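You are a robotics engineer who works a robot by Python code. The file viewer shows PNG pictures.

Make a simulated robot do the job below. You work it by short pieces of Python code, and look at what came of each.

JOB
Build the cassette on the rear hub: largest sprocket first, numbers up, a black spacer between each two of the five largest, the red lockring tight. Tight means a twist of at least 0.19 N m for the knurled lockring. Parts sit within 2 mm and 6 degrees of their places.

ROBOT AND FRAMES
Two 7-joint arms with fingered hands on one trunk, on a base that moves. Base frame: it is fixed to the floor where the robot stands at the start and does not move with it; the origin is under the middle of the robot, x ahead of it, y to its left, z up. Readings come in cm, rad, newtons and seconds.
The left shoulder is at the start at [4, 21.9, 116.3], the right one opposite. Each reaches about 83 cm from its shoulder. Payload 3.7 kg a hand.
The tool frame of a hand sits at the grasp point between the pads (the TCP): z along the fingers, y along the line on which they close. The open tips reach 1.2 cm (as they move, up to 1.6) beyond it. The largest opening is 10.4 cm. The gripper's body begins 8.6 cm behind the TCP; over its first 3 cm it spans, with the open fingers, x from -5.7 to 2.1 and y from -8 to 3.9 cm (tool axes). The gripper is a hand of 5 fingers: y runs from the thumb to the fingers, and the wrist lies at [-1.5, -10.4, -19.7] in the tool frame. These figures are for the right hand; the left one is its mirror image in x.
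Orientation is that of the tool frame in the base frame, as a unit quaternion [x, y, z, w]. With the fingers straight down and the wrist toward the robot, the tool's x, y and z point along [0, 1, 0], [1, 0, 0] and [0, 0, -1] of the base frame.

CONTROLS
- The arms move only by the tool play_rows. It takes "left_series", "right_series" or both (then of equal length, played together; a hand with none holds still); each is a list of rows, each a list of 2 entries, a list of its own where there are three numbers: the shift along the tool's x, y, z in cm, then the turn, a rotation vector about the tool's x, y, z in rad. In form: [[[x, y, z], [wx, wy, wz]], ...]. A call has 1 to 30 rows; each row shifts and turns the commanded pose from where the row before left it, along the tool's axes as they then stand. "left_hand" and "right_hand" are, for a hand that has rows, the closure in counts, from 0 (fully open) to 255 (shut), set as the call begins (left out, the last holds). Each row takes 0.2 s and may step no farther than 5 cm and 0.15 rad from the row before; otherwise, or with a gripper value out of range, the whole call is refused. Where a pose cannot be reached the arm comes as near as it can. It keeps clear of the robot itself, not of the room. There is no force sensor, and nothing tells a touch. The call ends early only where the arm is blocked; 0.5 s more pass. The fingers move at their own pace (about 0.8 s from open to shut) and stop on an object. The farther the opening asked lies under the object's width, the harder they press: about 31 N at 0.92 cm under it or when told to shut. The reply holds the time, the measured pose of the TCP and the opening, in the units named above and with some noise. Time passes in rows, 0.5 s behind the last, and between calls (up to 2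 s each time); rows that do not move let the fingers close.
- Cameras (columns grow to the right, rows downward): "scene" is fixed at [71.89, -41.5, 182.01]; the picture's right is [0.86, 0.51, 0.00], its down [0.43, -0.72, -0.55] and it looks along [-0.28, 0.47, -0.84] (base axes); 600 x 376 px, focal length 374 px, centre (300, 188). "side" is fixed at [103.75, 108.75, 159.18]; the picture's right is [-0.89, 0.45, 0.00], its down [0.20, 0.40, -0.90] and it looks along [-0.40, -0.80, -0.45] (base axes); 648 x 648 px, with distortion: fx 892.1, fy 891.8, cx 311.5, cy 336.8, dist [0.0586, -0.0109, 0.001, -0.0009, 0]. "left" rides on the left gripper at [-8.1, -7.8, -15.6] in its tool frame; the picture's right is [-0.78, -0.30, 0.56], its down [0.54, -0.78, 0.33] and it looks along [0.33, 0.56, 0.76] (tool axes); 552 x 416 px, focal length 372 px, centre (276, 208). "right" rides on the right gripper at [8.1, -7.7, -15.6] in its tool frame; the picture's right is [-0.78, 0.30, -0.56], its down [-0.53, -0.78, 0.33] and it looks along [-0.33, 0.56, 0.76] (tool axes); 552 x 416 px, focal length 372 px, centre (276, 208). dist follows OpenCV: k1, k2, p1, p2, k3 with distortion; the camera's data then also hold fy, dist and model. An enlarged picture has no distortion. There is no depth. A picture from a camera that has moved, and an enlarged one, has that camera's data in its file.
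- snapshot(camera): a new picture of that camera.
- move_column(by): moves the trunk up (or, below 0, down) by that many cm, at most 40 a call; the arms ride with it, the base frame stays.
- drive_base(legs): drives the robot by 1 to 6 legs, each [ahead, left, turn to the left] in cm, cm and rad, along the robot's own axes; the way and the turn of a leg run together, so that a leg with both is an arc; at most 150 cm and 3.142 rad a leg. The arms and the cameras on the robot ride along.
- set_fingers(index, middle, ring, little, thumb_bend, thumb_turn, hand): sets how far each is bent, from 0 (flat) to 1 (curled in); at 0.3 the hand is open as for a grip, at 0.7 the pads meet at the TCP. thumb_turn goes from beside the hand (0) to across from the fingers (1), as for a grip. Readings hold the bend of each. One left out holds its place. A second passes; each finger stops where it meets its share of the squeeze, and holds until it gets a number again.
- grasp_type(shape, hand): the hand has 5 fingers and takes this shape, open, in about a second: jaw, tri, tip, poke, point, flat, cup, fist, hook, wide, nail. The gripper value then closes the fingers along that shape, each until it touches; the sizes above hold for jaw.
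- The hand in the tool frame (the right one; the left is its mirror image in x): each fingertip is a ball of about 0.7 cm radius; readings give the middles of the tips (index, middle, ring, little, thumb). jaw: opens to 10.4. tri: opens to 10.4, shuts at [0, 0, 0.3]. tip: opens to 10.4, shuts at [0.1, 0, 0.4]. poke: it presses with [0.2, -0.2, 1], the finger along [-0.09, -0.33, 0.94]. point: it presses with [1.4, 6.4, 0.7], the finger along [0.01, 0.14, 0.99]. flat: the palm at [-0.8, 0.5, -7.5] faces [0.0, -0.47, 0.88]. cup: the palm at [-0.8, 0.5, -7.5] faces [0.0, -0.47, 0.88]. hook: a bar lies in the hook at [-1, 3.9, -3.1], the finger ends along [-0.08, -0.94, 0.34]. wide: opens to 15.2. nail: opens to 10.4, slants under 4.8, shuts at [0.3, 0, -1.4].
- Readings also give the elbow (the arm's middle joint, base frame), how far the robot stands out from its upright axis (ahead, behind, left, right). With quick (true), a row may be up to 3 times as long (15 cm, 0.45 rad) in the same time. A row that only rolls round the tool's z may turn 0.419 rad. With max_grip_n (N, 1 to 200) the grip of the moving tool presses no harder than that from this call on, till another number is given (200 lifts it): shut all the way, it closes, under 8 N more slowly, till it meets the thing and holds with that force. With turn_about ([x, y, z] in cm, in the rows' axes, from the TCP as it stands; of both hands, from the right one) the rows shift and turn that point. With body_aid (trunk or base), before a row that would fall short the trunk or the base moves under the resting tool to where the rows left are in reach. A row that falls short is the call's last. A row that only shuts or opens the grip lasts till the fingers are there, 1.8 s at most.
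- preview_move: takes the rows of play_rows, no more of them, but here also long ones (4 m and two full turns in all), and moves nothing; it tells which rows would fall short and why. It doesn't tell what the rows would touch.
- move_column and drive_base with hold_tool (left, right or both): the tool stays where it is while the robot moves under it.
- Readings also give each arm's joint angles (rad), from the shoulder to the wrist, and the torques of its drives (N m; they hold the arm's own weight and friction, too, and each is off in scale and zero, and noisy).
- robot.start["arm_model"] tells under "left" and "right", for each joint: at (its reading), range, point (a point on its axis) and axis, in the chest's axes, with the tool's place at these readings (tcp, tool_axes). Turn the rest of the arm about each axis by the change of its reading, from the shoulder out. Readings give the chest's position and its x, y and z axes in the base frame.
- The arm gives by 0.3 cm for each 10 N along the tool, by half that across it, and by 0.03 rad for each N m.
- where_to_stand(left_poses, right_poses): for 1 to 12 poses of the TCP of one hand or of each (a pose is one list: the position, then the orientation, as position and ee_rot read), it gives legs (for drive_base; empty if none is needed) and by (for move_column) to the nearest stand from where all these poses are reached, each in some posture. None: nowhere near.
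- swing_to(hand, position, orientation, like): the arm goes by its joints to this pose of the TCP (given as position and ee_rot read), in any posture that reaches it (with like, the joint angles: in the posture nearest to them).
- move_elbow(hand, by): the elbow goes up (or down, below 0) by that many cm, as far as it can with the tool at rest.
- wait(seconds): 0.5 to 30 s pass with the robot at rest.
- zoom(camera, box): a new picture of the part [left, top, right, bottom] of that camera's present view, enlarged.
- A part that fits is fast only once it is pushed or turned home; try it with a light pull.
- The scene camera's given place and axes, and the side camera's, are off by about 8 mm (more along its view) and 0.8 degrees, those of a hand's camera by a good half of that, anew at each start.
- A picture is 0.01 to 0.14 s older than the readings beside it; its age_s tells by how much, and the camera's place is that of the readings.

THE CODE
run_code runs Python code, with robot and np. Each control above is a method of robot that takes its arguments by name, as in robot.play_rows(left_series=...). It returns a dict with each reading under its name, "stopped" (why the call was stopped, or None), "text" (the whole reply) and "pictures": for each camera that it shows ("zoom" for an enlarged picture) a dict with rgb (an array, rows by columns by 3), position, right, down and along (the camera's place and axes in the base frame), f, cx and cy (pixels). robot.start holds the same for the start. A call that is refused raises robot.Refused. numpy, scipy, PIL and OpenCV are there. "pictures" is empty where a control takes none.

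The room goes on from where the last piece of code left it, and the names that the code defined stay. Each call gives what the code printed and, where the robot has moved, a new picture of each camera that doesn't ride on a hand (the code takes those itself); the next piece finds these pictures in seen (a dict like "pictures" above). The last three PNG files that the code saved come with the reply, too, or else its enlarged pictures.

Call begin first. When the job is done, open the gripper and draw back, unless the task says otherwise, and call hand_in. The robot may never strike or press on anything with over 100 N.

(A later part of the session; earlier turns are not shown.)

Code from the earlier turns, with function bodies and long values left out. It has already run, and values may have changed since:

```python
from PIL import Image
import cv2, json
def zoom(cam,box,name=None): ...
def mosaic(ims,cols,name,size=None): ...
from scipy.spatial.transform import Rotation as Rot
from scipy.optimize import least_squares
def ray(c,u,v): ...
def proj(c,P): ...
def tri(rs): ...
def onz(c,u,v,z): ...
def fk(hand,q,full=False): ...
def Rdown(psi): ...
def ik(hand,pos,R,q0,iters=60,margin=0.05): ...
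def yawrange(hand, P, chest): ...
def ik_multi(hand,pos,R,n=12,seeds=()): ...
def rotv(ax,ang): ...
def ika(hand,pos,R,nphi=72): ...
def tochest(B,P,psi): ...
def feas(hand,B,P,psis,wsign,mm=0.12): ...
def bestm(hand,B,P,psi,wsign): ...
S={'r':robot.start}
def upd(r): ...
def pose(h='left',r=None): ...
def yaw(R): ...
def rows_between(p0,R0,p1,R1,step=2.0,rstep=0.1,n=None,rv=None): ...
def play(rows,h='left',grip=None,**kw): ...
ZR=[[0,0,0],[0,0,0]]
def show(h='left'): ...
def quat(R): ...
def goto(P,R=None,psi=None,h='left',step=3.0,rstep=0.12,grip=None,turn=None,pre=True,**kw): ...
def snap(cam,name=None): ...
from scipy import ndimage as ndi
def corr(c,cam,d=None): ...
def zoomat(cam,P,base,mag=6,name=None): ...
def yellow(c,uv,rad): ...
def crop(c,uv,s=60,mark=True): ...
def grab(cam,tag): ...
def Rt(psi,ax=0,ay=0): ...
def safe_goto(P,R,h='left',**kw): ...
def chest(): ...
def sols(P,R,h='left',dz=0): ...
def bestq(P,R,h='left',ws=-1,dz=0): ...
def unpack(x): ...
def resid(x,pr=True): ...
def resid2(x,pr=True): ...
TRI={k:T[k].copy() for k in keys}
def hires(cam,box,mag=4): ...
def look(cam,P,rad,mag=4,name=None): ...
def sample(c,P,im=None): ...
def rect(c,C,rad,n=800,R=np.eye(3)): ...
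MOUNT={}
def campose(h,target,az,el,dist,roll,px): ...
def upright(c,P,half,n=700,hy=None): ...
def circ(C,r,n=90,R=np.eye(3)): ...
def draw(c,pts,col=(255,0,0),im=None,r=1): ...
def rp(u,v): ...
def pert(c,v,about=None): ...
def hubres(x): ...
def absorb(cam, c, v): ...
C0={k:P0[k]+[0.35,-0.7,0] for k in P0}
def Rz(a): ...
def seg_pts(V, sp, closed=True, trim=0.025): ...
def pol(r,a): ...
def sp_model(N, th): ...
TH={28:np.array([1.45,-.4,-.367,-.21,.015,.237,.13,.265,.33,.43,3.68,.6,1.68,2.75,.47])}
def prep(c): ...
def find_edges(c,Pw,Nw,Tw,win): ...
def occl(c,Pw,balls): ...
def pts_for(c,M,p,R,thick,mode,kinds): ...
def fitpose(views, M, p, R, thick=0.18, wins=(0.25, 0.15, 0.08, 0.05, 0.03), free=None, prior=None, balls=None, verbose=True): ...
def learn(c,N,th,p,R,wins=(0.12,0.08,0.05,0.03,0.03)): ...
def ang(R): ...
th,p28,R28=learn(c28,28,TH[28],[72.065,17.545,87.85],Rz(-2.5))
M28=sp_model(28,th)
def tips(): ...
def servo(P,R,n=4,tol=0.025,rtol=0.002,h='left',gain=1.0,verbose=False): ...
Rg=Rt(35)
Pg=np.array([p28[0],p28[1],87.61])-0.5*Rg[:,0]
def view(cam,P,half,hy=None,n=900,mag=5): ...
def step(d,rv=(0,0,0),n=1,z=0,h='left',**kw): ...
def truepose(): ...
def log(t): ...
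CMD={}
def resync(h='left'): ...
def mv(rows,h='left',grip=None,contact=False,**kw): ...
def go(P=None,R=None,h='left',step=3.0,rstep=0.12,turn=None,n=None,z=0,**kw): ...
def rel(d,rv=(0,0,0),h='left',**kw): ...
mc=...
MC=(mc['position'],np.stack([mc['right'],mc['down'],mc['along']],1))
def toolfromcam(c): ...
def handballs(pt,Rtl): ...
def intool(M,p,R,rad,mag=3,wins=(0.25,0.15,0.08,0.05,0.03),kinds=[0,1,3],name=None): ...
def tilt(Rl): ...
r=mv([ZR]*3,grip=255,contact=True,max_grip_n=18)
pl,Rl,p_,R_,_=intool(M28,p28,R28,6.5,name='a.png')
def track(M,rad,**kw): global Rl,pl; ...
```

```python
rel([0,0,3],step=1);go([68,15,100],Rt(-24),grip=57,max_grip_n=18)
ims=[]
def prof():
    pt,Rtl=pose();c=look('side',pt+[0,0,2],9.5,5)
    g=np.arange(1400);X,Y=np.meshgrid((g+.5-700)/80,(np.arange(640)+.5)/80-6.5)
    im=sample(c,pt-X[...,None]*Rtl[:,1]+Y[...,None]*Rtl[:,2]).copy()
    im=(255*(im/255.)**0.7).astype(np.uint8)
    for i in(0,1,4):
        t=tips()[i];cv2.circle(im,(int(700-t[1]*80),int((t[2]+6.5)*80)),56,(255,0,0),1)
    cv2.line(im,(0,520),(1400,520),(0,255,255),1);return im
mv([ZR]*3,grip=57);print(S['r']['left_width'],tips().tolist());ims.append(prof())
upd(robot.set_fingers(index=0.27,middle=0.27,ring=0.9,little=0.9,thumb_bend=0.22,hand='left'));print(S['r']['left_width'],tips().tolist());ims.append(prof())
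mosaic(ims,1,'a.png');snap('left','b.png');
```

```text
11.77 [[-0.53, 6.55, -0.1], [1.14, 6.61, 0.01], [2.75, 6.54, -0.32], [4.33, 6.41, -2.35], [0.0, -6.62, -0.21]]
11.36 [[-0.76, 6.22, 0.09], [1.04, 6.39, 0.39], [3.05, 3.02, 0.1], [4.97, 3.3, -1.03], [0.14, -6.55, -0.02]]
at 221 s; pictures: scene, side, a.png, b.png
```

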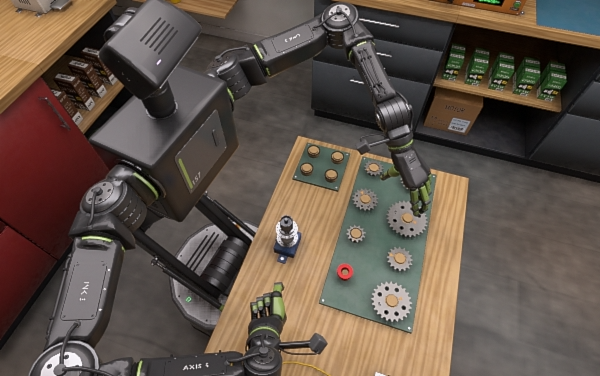

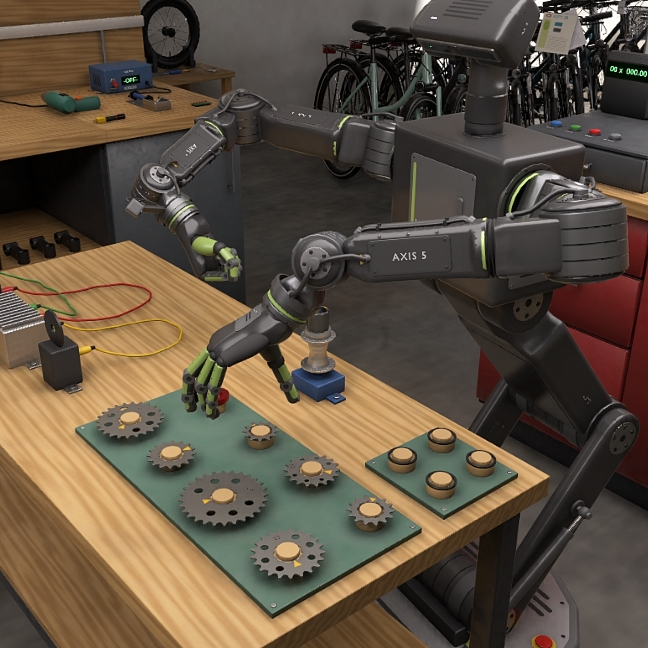

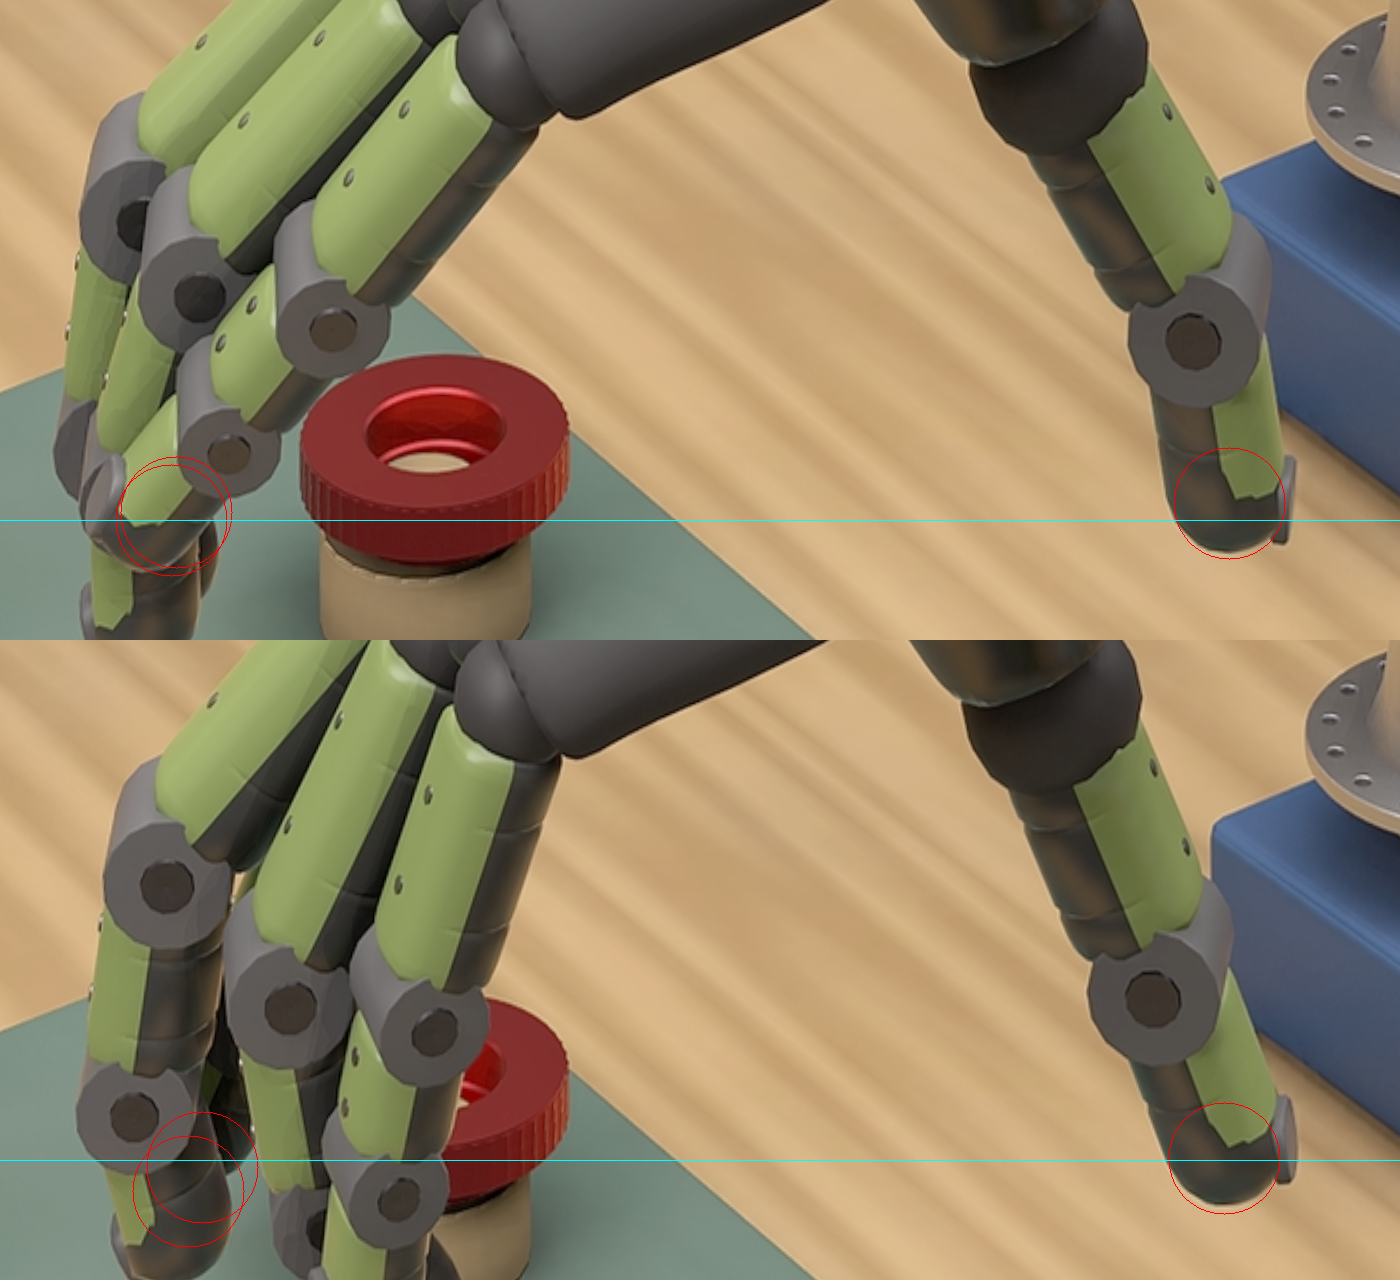

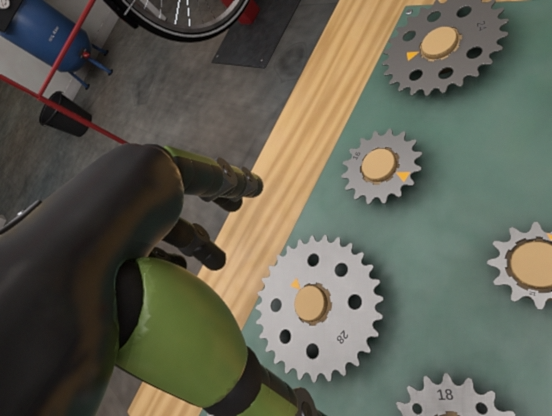

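```python
upd(robot.grasp_type(shape='wide',hand='left'))
P12=np.array([61.6,5.55,88.17])
c=look('side',P12-[0,0,1],4,6);u=upright(c,P12-[0,0,1],3.2,900)
c2=look('left',P12-[0,0,1],4,6);u2_=upright(c2,P12-[0,0,1],3.2,900)
ims=[]
for uu in(u,u2_):
    im=uu['rgb'].copy()
    for z,col in((86.0,(255,0,0)),(86.3,(0,255,255))): im=draw(uu,circ([61.6,5.55,z],1.95),col,im)
    im=draw(uu,circ([61.6,5.55,88.27],1.45),(0,0,255),im);ims.append(im)
mosaic(ims,2,'a.png')
```

```text
at 222 s; pictures: scene, side, a.png
```

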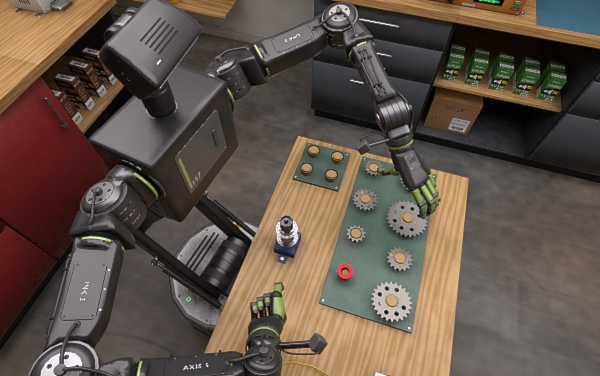

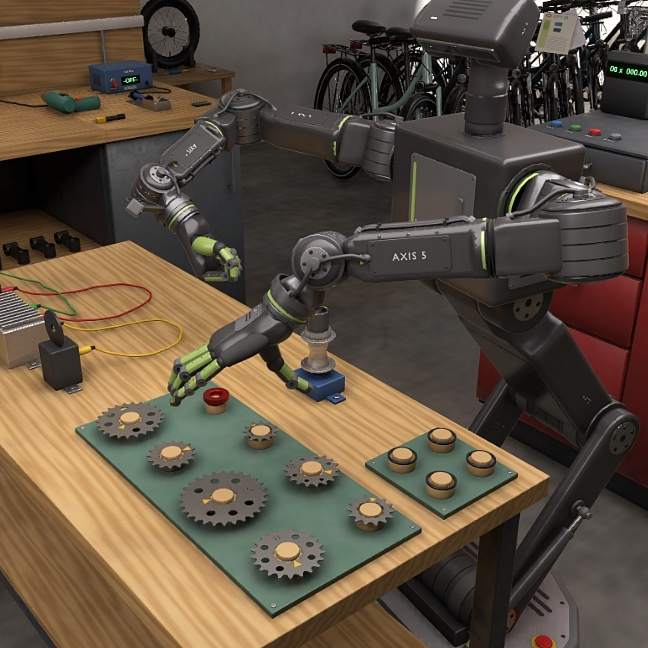

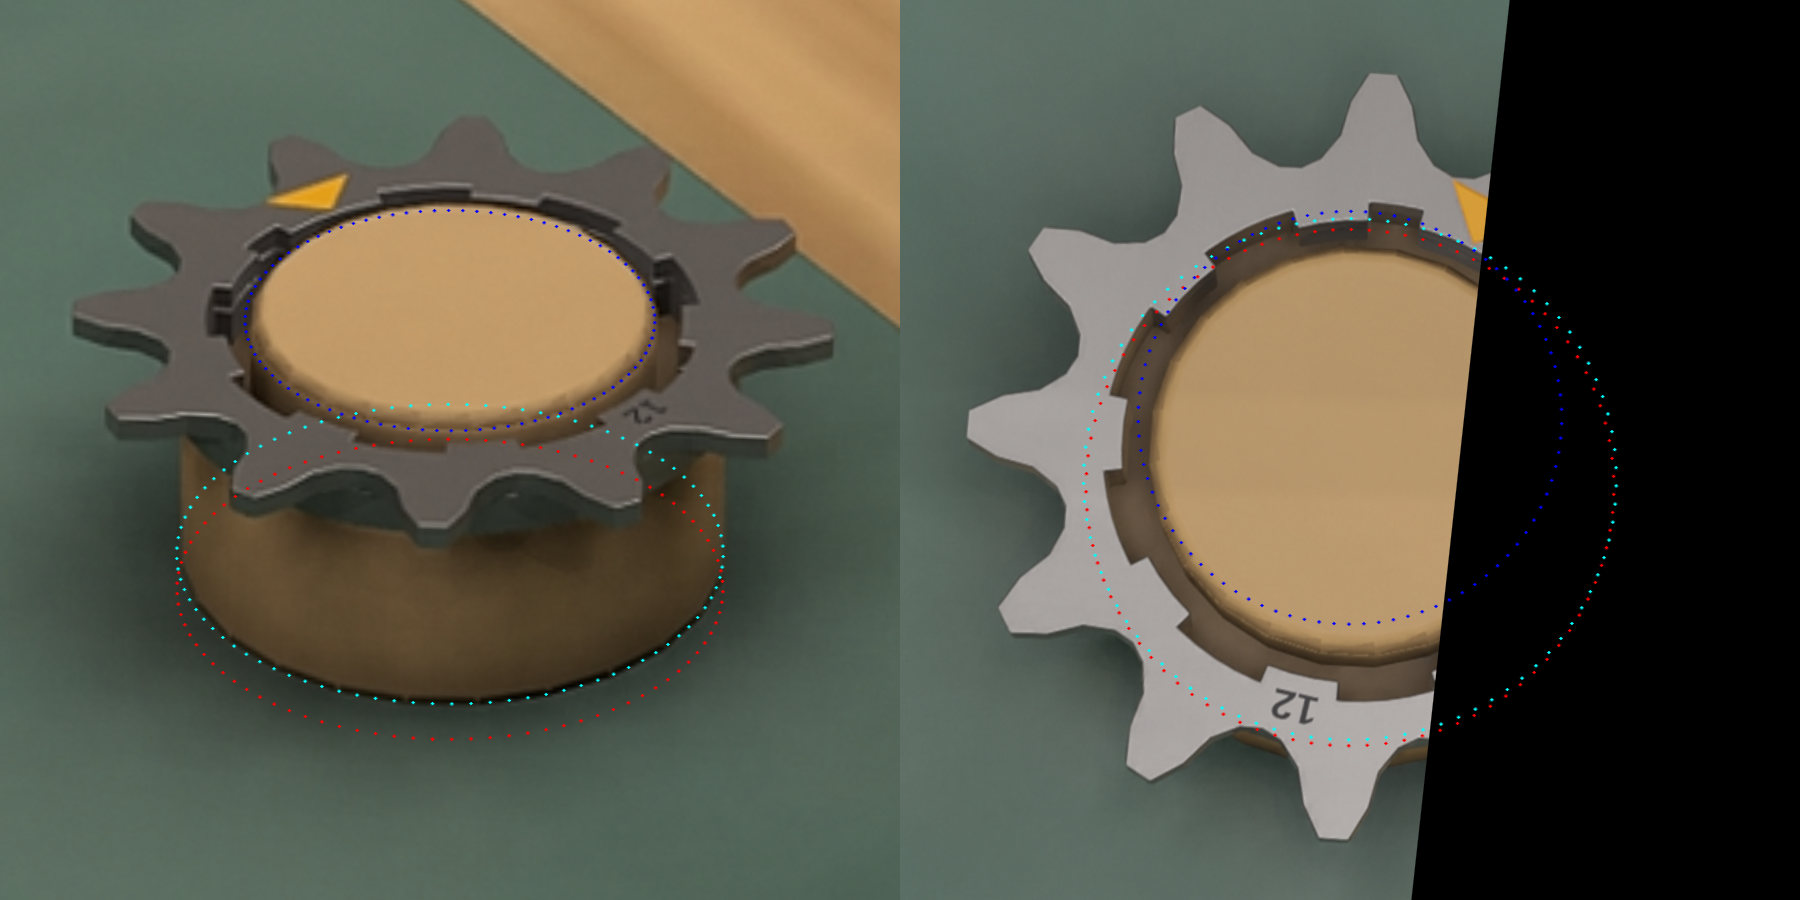

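```python
ZB=86.27
go([72,17.3,93],Rg,grip=30)
pl,Rl,p28,R28,_=intool(M28,[71.94,17.52,87.85],R28,6.8);print(p28,ang(R28))
Pg=np.array([p28[0],p28[1],87.2])-0.55*Rg[:,0]+0.15*Rg[:,1]
go(Pg+[0,0,2],Rg);go(Pg+[0,0,1],Rg);go(Pg,Rg,step=0.5)
pl,Rl,_,_,_=intool(M28,p28,R28,6.5);print(pl.round(3),tilt(Rl));show();print(tips().tolist())
r=mv([ZR],grip=255,contact=True,max_grip_n=6);print(r['left_width'],tips().tolist());track(M28,6.5);show()
r=mv([ZR]*3,grip=255,contact=True,max_grip_n=12);print(r['left_width'],tips().tolist());track(M28,6.5,name='a.png');show()
```

```text
fit n [545] med mm [0.034] shifts [[-0.0, 0.0, -0.0]]
[71.93995056 17.44001689 87.54371345] -2.5276675834309867
fit n [387] med mm [0.036] shifts [[-0.0, -0.0, 0.0]]
[ 0.592 -0.146 -0.508] [ 0.29 -0.04]
left p [72.24 16.95 87.3 ] yaw 34.97 z [-0.0026  0.0036 -1.    ] w 13.36 q [ 1.75  0.48 -2.17  1.49  1.07 -1.11  1.78] elb [ 43.  30. 120.]
[[-0.57, 7.47, -0.74], [1.05, 7.41, -0.7], [2.93, 7.5, -0.93], [4.23, 6.88, -2.77], [0.0, -7.45, -0.7]]
11.0 [[-0.53, 6.2, 0.1], [1.1, 6.2, 0.34], [2.83, 5.88, -0.03], [4.17, 5.27, -1.66], [-0.08, -6.35, -0.11]]
fit n [331] med mm [0.041] shifts [[-0.0, -0.0, -0.0]]
in tool [ 0.597 -0.126 -0.505] tilt [ 0.21 -0.09] world [71.976 17.464 87.679] ang -2.25 wtilt [-0.08  0.1 ] w 11.0
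left p [72.31 16.99 87.33] yaw 34.97 z [-0.0035  0.0018 -1.    ] w 11.0 q [ 1.75  0.48 -2.17  1.49  1.07 -1.11  1.78] elb [ 43.  30. 120.]
10.94 [[-0.53, 6.2, 0.1], [1.1, 6.2, 0.34], [2.83, 5.88, -0.03], [4.17, 5.27, -1.66], [0.01, -6.28, -0.07]]
fit n [328] med mm [0.036] shifts [[0.0, 0.0, -0.0]]
in tool [ 0.617 -0.102 -0.466] tilt [ 0.07 -0.26] world [71.988 17.463 87.661] ang -2.25 wtilt [-0.12 -0.07] w 10.94
left p [72.31 16.96 87.35] yaw 34.97 z [-0.0035  0.0018 -1.    ] w 10.94 q [ 1.75  0.48 -2.17  1.49  1.07 -1.11  1.78] elb [ 43.  30. 120.]
at 229 s; pictures: scene, side, a.png
```

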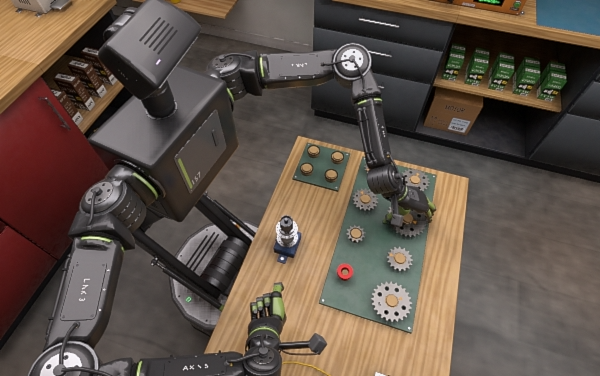

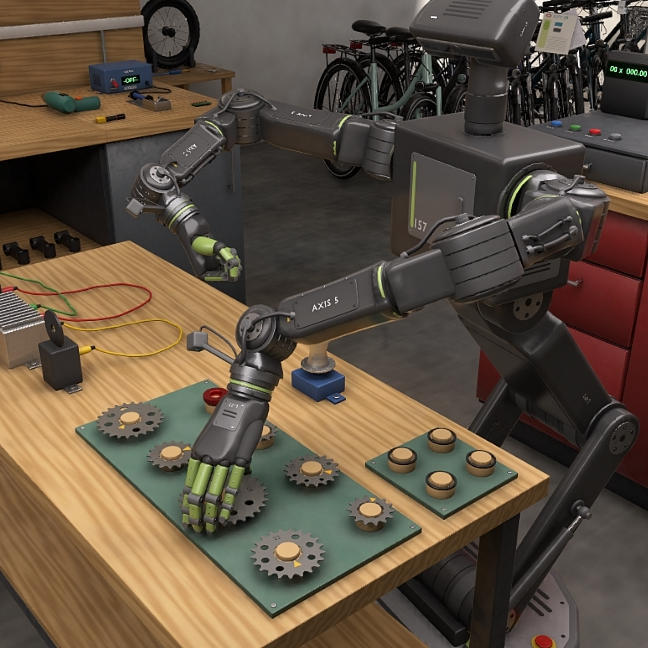

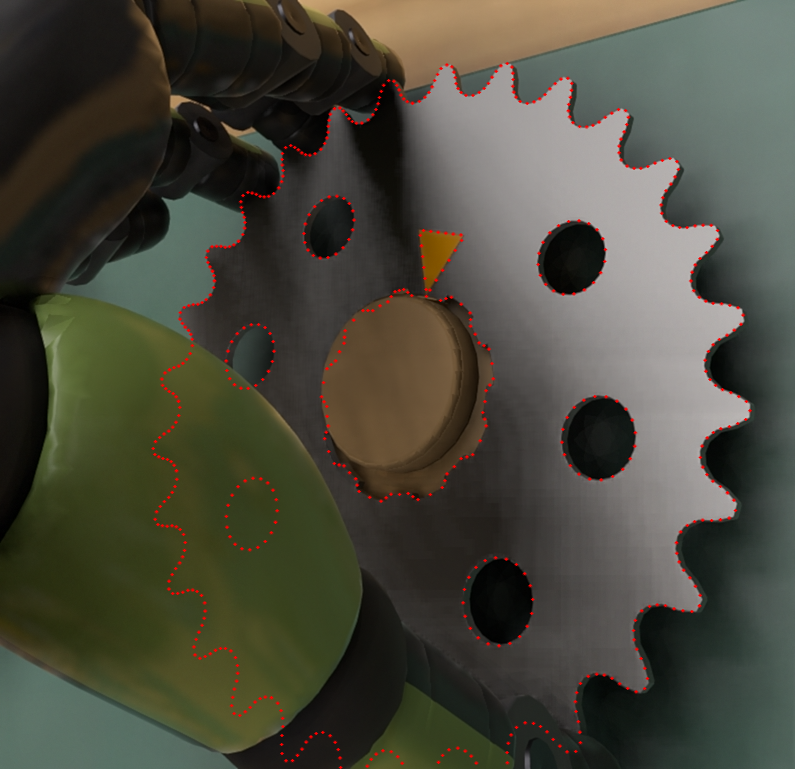

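```python
rel(np.array([0,0,0.3])+0.12*Rg[:,1],step=0.1,contact=True);track(M28,6.5);print(tips().tolist())
rel([0,0,0.3],step=0.1,contact=True);track(M28,6.5,name='a.png');print(tips().tolist())
```

```text
fit n [330] med mm [0.039] shifts [[0.0, -0.0, 0.0]]
in tool [ 0.621 -0.134 -0.425] tilt [-0.87 -0.32] world [72.062 17.752 87.81 ] ang -2.48 wtilt [ 0.39 -0.93] w 10.98
[[-0.55, 6.23, 0.16], [1.05, 6.21, 0.36], [2.83, 5.88, -0.03], [4.17, 5.27, -1.66], [0.11, -6.39, -0.12]]
fit n [77] med mm [0.089] shifts [[-0.0, 0.0, -0.0]]
in tool [ 0.489 -0.457 -0.854] tilt [4.14 2.9 ] world [72.2   17.501 89.122] ang -0.13 wtilt [-0.15  4.93] w 9.08
[[-0.62, 5.47, 0.4], [1.06, 5.36, 0.36], [2.72, 5.62, 0.05], [4.26, 5.0, -1.46], [0.1, -4.97, 0.38]]
at 231 s; pictures: scene, side, a.png
```

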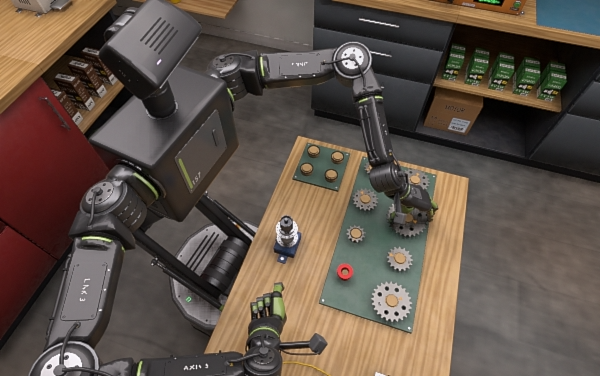

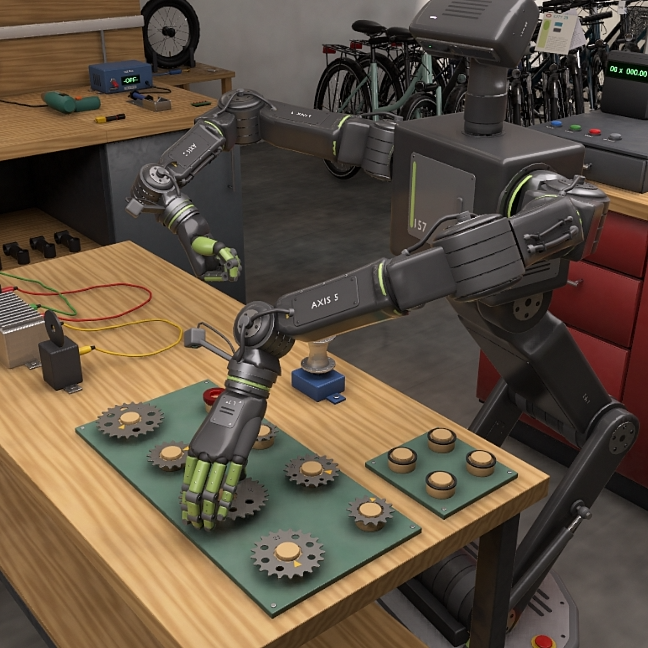

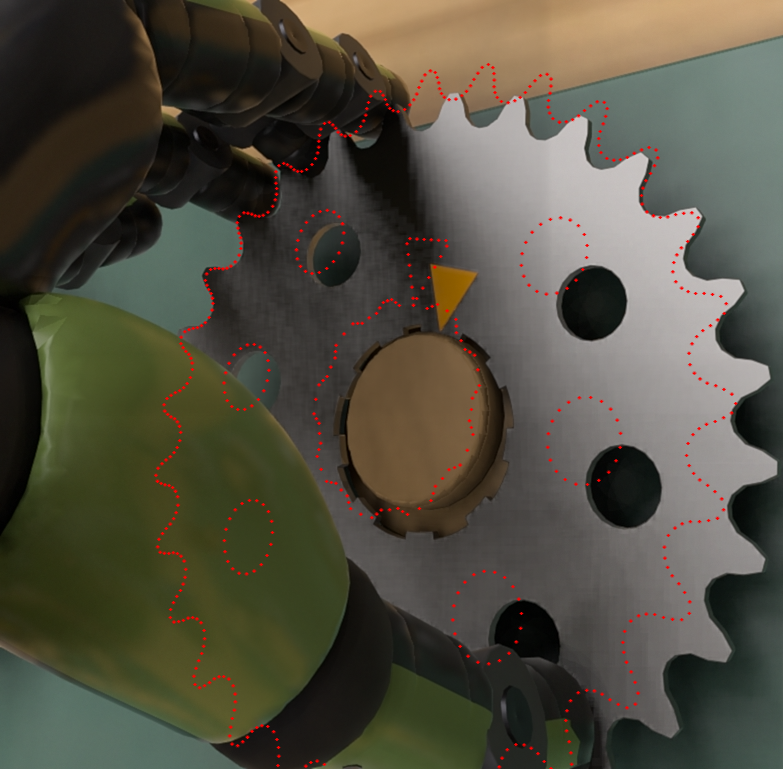

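```python
upd(robot.wait(seconds=0.5));show();print(CMD['left'][0],S['r']['left_joint torques'],tips().tolist())
ia=view('side',pose()[0],9,6,1100)['rgb']
r=mv([ZR]*3,grip=30,contact=True);show();print(S['r']['left_joint torques'],tips().tolist())
Image.fromarray(ia).save('b.png')
pl,Rl,p_,R_,_=intool(M28,[72,17.5,87.85],R28,6.5,name='a.png',wins=(0.35,0.25,0.15,0.08,0.04));print(pl.round(3),tilt(Rl),p_,ang(R_))
```

```text
left p [72.55 17.23 88.11] yaw 35.08 z [-2.7e-03 -9.0e-04 -1.0e+00] w 8.35 q [ 1.76  0.49 -2.16  1.48  1.08 -1.11  1.76] elb [ 43.  30. 121.]
[72.45354025 17.12342895 87.81666667] [14.45, -0.9, 3.04, -0.84, -0.12, -0.1, -0.02] [[-0.56, 4.47, 0.52], [1.09, 4.4, 0.42], [2.72, 5.62, 0.05], [4.33, 4.51, -1.3], [0.06, -4.01, 0.54]]
left p [72.43 17.09 87.78] yaw 34.97 z [-0.0026  0.0036 -1.    ] w 13.34 q [ 1.76  0.48 -2.16  1.49  1.07 -1.12  1.77] elb [ 43.  30. 121.]
[18.26, -0.19, 3.96, -1.41, -1.0, -0.12, 0.09] [[-0.63, 7.43, -0.59], [1.1, 7.4, -0.6], [2.71, 7.32, -0.86], [4.33, 6.99, -2.84], [0.1, -7.36, -0.76]]
fit n [85] med mm [0.138] shifts [[-0.0, -0.0, -0.0]]
[ 0.324 -0.046 -0.296] [-8.89  0.11] [72.30444913 17.49574548 88.00676931] -2.886143359509964
at 233 s; pictures: scene, side, b.png, a.png
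```

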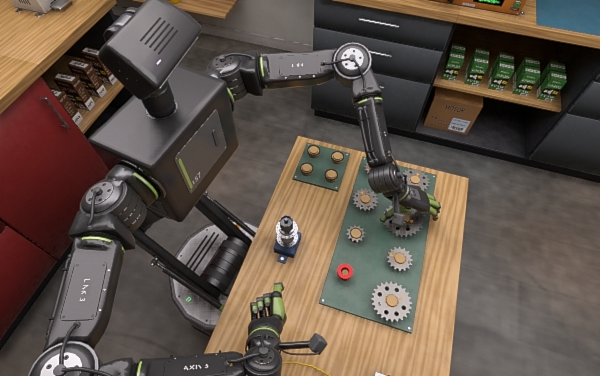

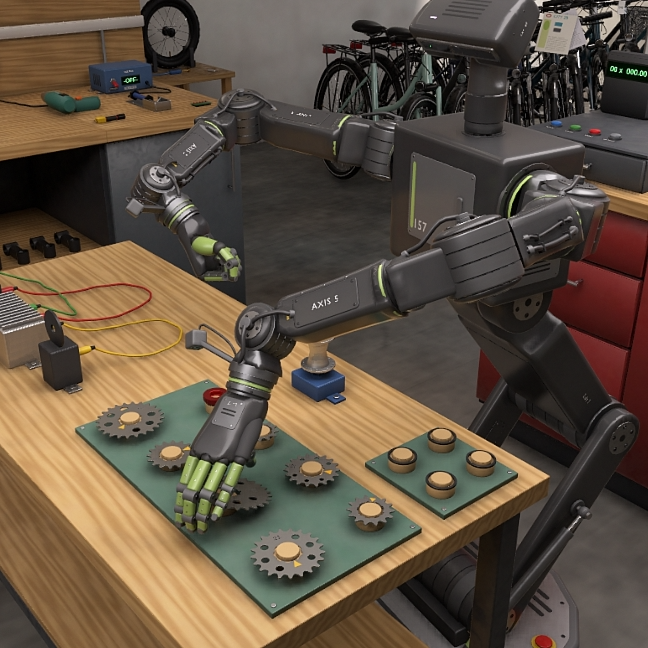

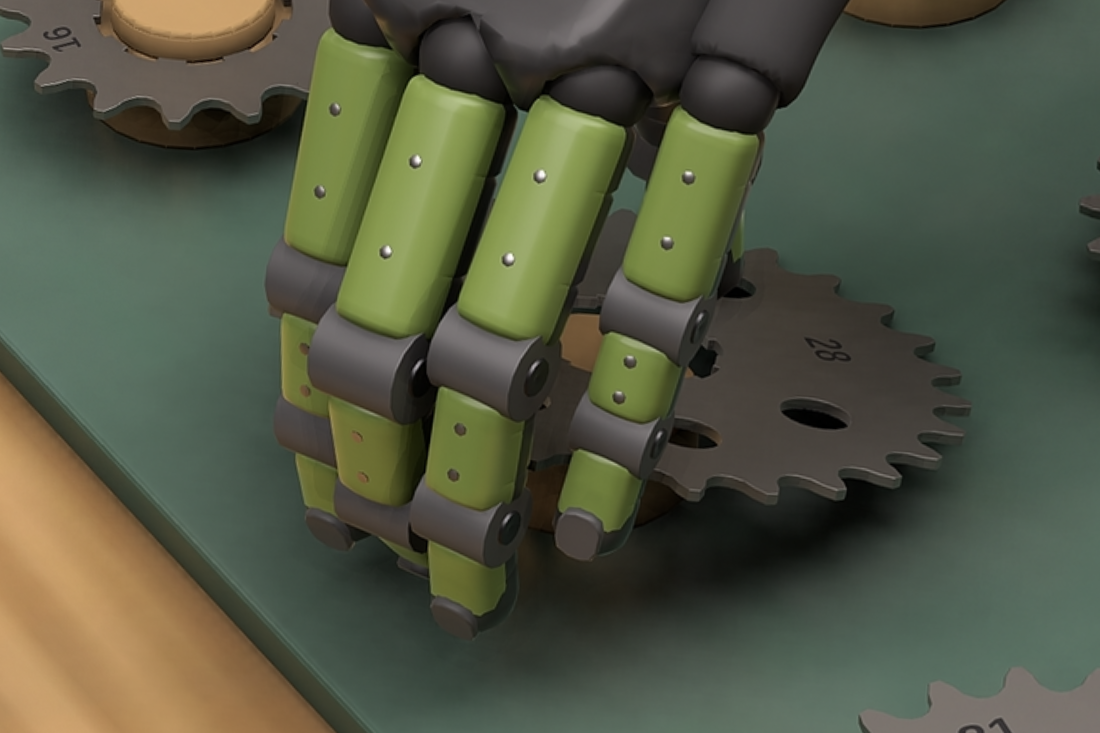

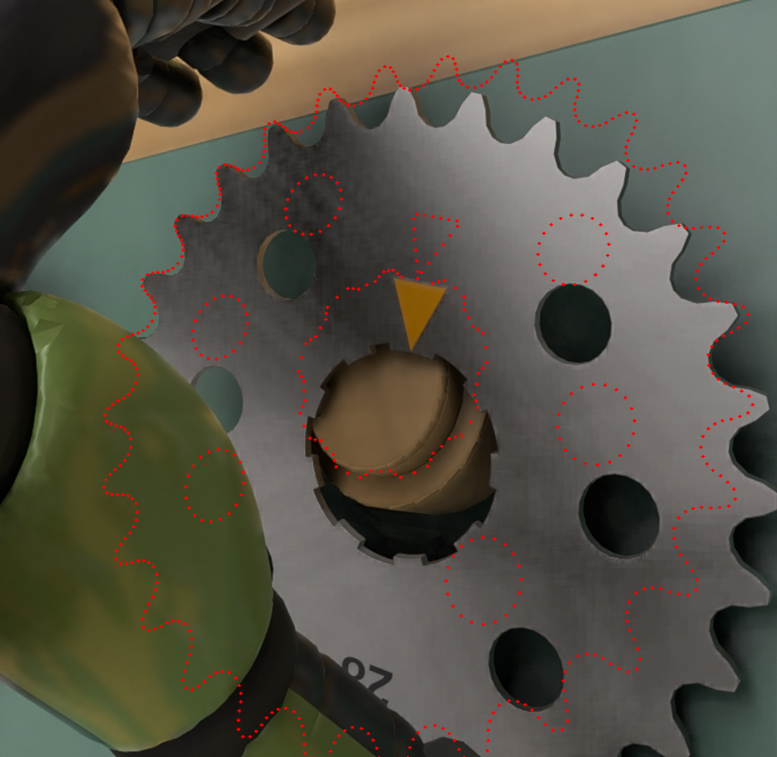

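```python
cq=look('left',[72,17.5,87.85],6.5,3)
def pnp(c,Pm,uv,p,R):
    f=lambda x:(proj(c,p+x[:3]+Pm@(Rot.from_rotvec(x[3:]).as_matrix()@R).T)-np.array(uv)).ravel()
    s=least_squares(f,np.zeros(6));print('pnp',np.abs(s.fun).max().round(1));return p+s.x[:3],Rot.from_rotvec(s.x[3:]).as_matrix()@R
Pm=np.c_[np.r_[pol(3.685,np.radians([-45,-90,-135,45,90])),[[1.66,0]]],np.zeros(6)]
p_,R_=pnp(cq,Pm,[(573,323),(620,515),(525,668),(287,265),(217,398),(412,351)],np.array([72,17.5,87.85]),R28)
print(p_,tilt(R_),ang(R_))
rel([0,0,6],step=1);go([66,12,99],Rt(-10),grip=0);robot.wait(seconds=.5)
c=look('left',p_,7,3);cs=look('side',p_,7,6)
p_,R_,sh=fitpose([(c,'top',[0,1,3],0.1),(cs,'both',[0,1,3],0)],M28,p_,R_);print(p_,tilt(R_),ang(R_))
Image.fromarray(draw(c,p_+sh[0]+M28[0]@R_.T)).save('a.png');u=upright(cs,p_,6.8,1200,4.5);Image.fromarray(draw(u,p_+M28[0]@R_.T)).save('b.png')
W_=p_+M28[0]@R_.T;print(W_[:,2].min(),W_[:,2].max())
```

```text
pnp 1.6
[71.06551613 16.98174095 87.9853988 ] [-14.84  -8.93] -5.778646811484389
fit n [552, 708] med mm [0.047, 0.068] shifts [[-0.058, 0.04, -0.137], [0.0, -0.0, 0.0]]
[71.11154712 16.83397683 88.12816006] [-14.63  -9.12] -5.565543331868259
86.35129980122507 89.90502032110452
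at 237 s; pictures: scene, side, a.png, b.png
```

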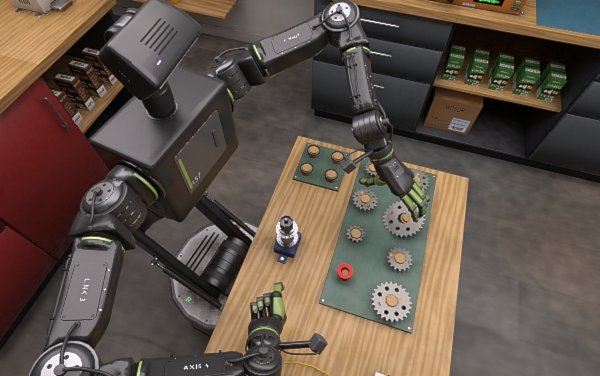

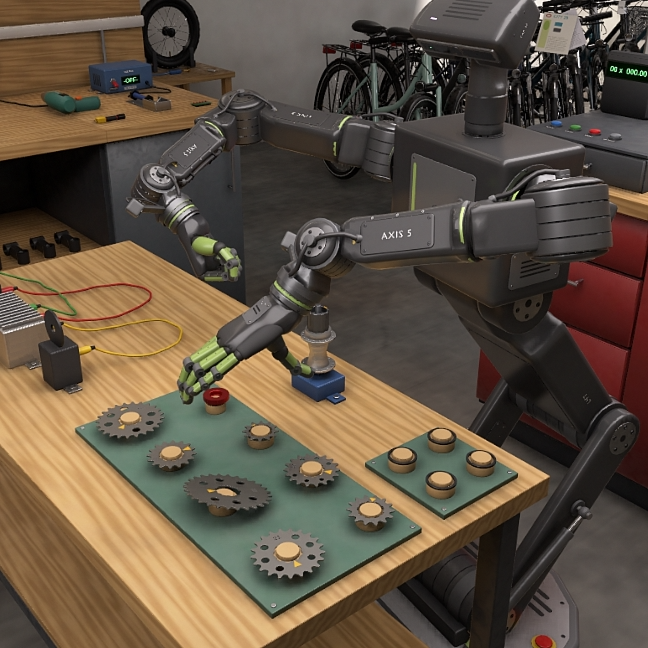

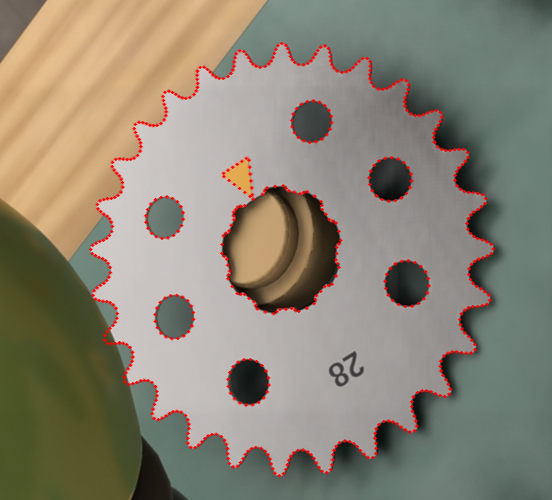

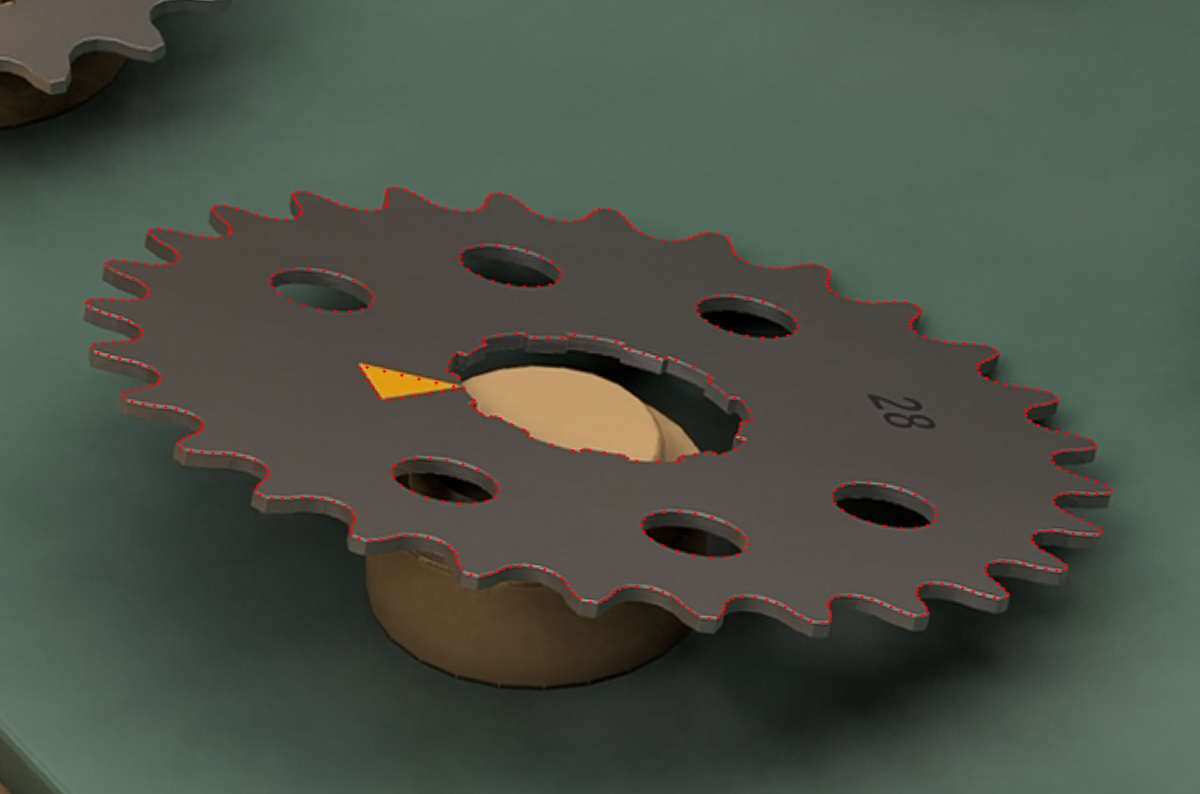

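```python
SP={}
def init_sprocket(N,c,guess,z):
    Rp=0.635/np.sin(np.pi/N);rad=Rp+1.0;n=int(rad*2*60);s=n/(2*rad)
    im=rect(c,[guess[0],guess[1],z],rad,n).astype(np.float32)
    g=cv2.GaussianBlur(np.sqrt(im+8)*10,(0,0),1.5);G=np.sqrt((cv2.Sobel(g,cv2.CV_32F,1,0)**2+cv2.Sobel(g,cv2.CV_32F,0,1)**2).sum(2));G=np.minimum(G,np.percentile(G,97))
    th=TH[28].copy();best=(-1,)
    def score(P): return ndi.map_coordinates(G,[n/2-P[...,1]*s-.5,n/2+P[...,0]*s-.5],order=1).mean(-1)
    d=np.arange(-.45,.46,.03);D=np.stack(np.meshgrid(d,d),-1).reshape(-1,1,2)
    for ph in np.arange(0,360/N,360/N/24):
        th[0]=ph;P,_,K=sp_model(N,th);sc=score(P[K==0][None,:,:2]+D);i=sc.argmax()
        if sc[i]>best[0]: best=(sc[i],ph,D[i,0])
    p=np.array([guess[0]+best[2][0],guess[1]+best[2][1],z])
    uv,area,_=yellow(c,proj(c,TRI[str(N)]),c['f']/np.linalg.norm(p-c['position'])*0.5)
    t=onz(c,*uv,z)-p;a=np.degrees(np.arctan2(t[1],t[0]));rt=np.hypot(*t[:2])
    th[0]=(best[1]-a+180/N)%(360/N)-180/N
    L=(rt-1.65)*1.5;th[12:15]=1.65,1.65+L,L*0.44
    if N>=18:
        bh=(-1,)
        for hr in np.arange(2.2,4.0,.02):
            for r_ in np.arange(.22,.7,.02):
                th[10:12]=hr,r_;P,_,K=sp_model(N,th);sc=score((P[K==1]@Rz(a).T)[:,:2]+best[2])
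                if sc>bh[0]: bh=(sc,hr,r_)
        th[10:12]=bh[1:]
    th,p,R=learn(c,N,th,p,Rz(a));TH[N]=th;SP[N]=dict(p=p,R=R,M=sp_model(N,th),Rp=Rp)
    print(N,th.round(3),p.round(3),'ang %.2f'%ang(R),tilt(R))
    u=dict(position=p+[0,0,1000],right=np.array([1,0,0.]),down=np.array([0,-1,0.]),along=np.array([0,0,-1.]),f=1000*600/(2*rad),cx=300,cy=300,rgb=rect(c,p,rad,600))
    return draw(u,p+SP[N]['M'][0]@R.T)
SP[28]=dict(p=p_,R=R_,M=M28,Rp=5.67)
upd(robot.grasp_type(shape='tri',hand='left'))
ims=[]
for N,psi in [(21,0),(14,-30),(18,-30),(12,-30),(16,-20),(24,-20)]:
    g=C0[str(N)]+[0,0.12,0];z=88.17 if N<16 else 87.85
    Rg_=Rt(psi);go(np.array([g[0],g[1],95])+1.5*Rg_[:,0]*-1*-1,Rg_);robot.wait(seconds=.5)
    c=look('left',[g[0],g[1],z],0.635/np.sin(np.pi/N)+1.3,5);SP[N]=None
    ims.append(init_sprocket(N,c,g,z));SP[N]['c']=c
mosaic(ims,3,'a.png');show()
```

```text
21 [ 3.586 -0.418 -0.383 -0.224  0.016  0.231  0.131  0.269  0.334  0.433
  2.97   0.488  1.654  2.754  0.487] [68.989 31.157 87.85 ] ang 91.56 [-0.05  0.14]
14 [ 7.695 -0.404 -0.368 -0.209  0.033  0.248  0.13   0.269  0.334  0.432
  3.685  0.598  1.651  2.388  0.423] [56.252 28.823 88.17 ] ang -127.30 [-0.06 -0.04]
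18 [ 4.996 -0.413 -0.378 -0.219  0.02   0.236  0.13   0.269  0.334  0.433
  2.671  0.325  1.636  2.741  0.484] [58.882 17.15  87.85 ] ang 138.49 [0.03 0.09]
12 [ 9.839 -0.412 -0.38  -0.22   0.016  0.233  0.131  0.27   0.333  0.433
  3.685  0.598  1.644  1.988  0.35 ] [61.394  5.508 88.17 ] ang -80.30 [0.08 0.1 ]
16 [ 6.29  -0.419 -0.383 -0.223  0.015  0.229  0.13   0.27   0.334  0.433
  3.685  0.598  1.639  2.73   0.481] [74.821  4.878 87.85 ] ang -174.55 [0.05 0.17]
24 [ 2.518 -0.403 -0.369 -0.208  0.032  0.249  0.13   0.269  0.335  0.433
  3.284  0.601  1.659  2.768  0.488] [77.6   -6.778 87.85 ] ang 44.53 [-0.08  0.08]
left p [77.96 -5.52 94.87] yaw -20.20 z [-0.0023  0.0033 -1.    ] w 10.2 q [ 1.72  0.12 -1.92  1.07  1.48 -0.8   0.65] elb [ 47.  19. 120.]
at 252 s; pictures: scene, side, a.png
```

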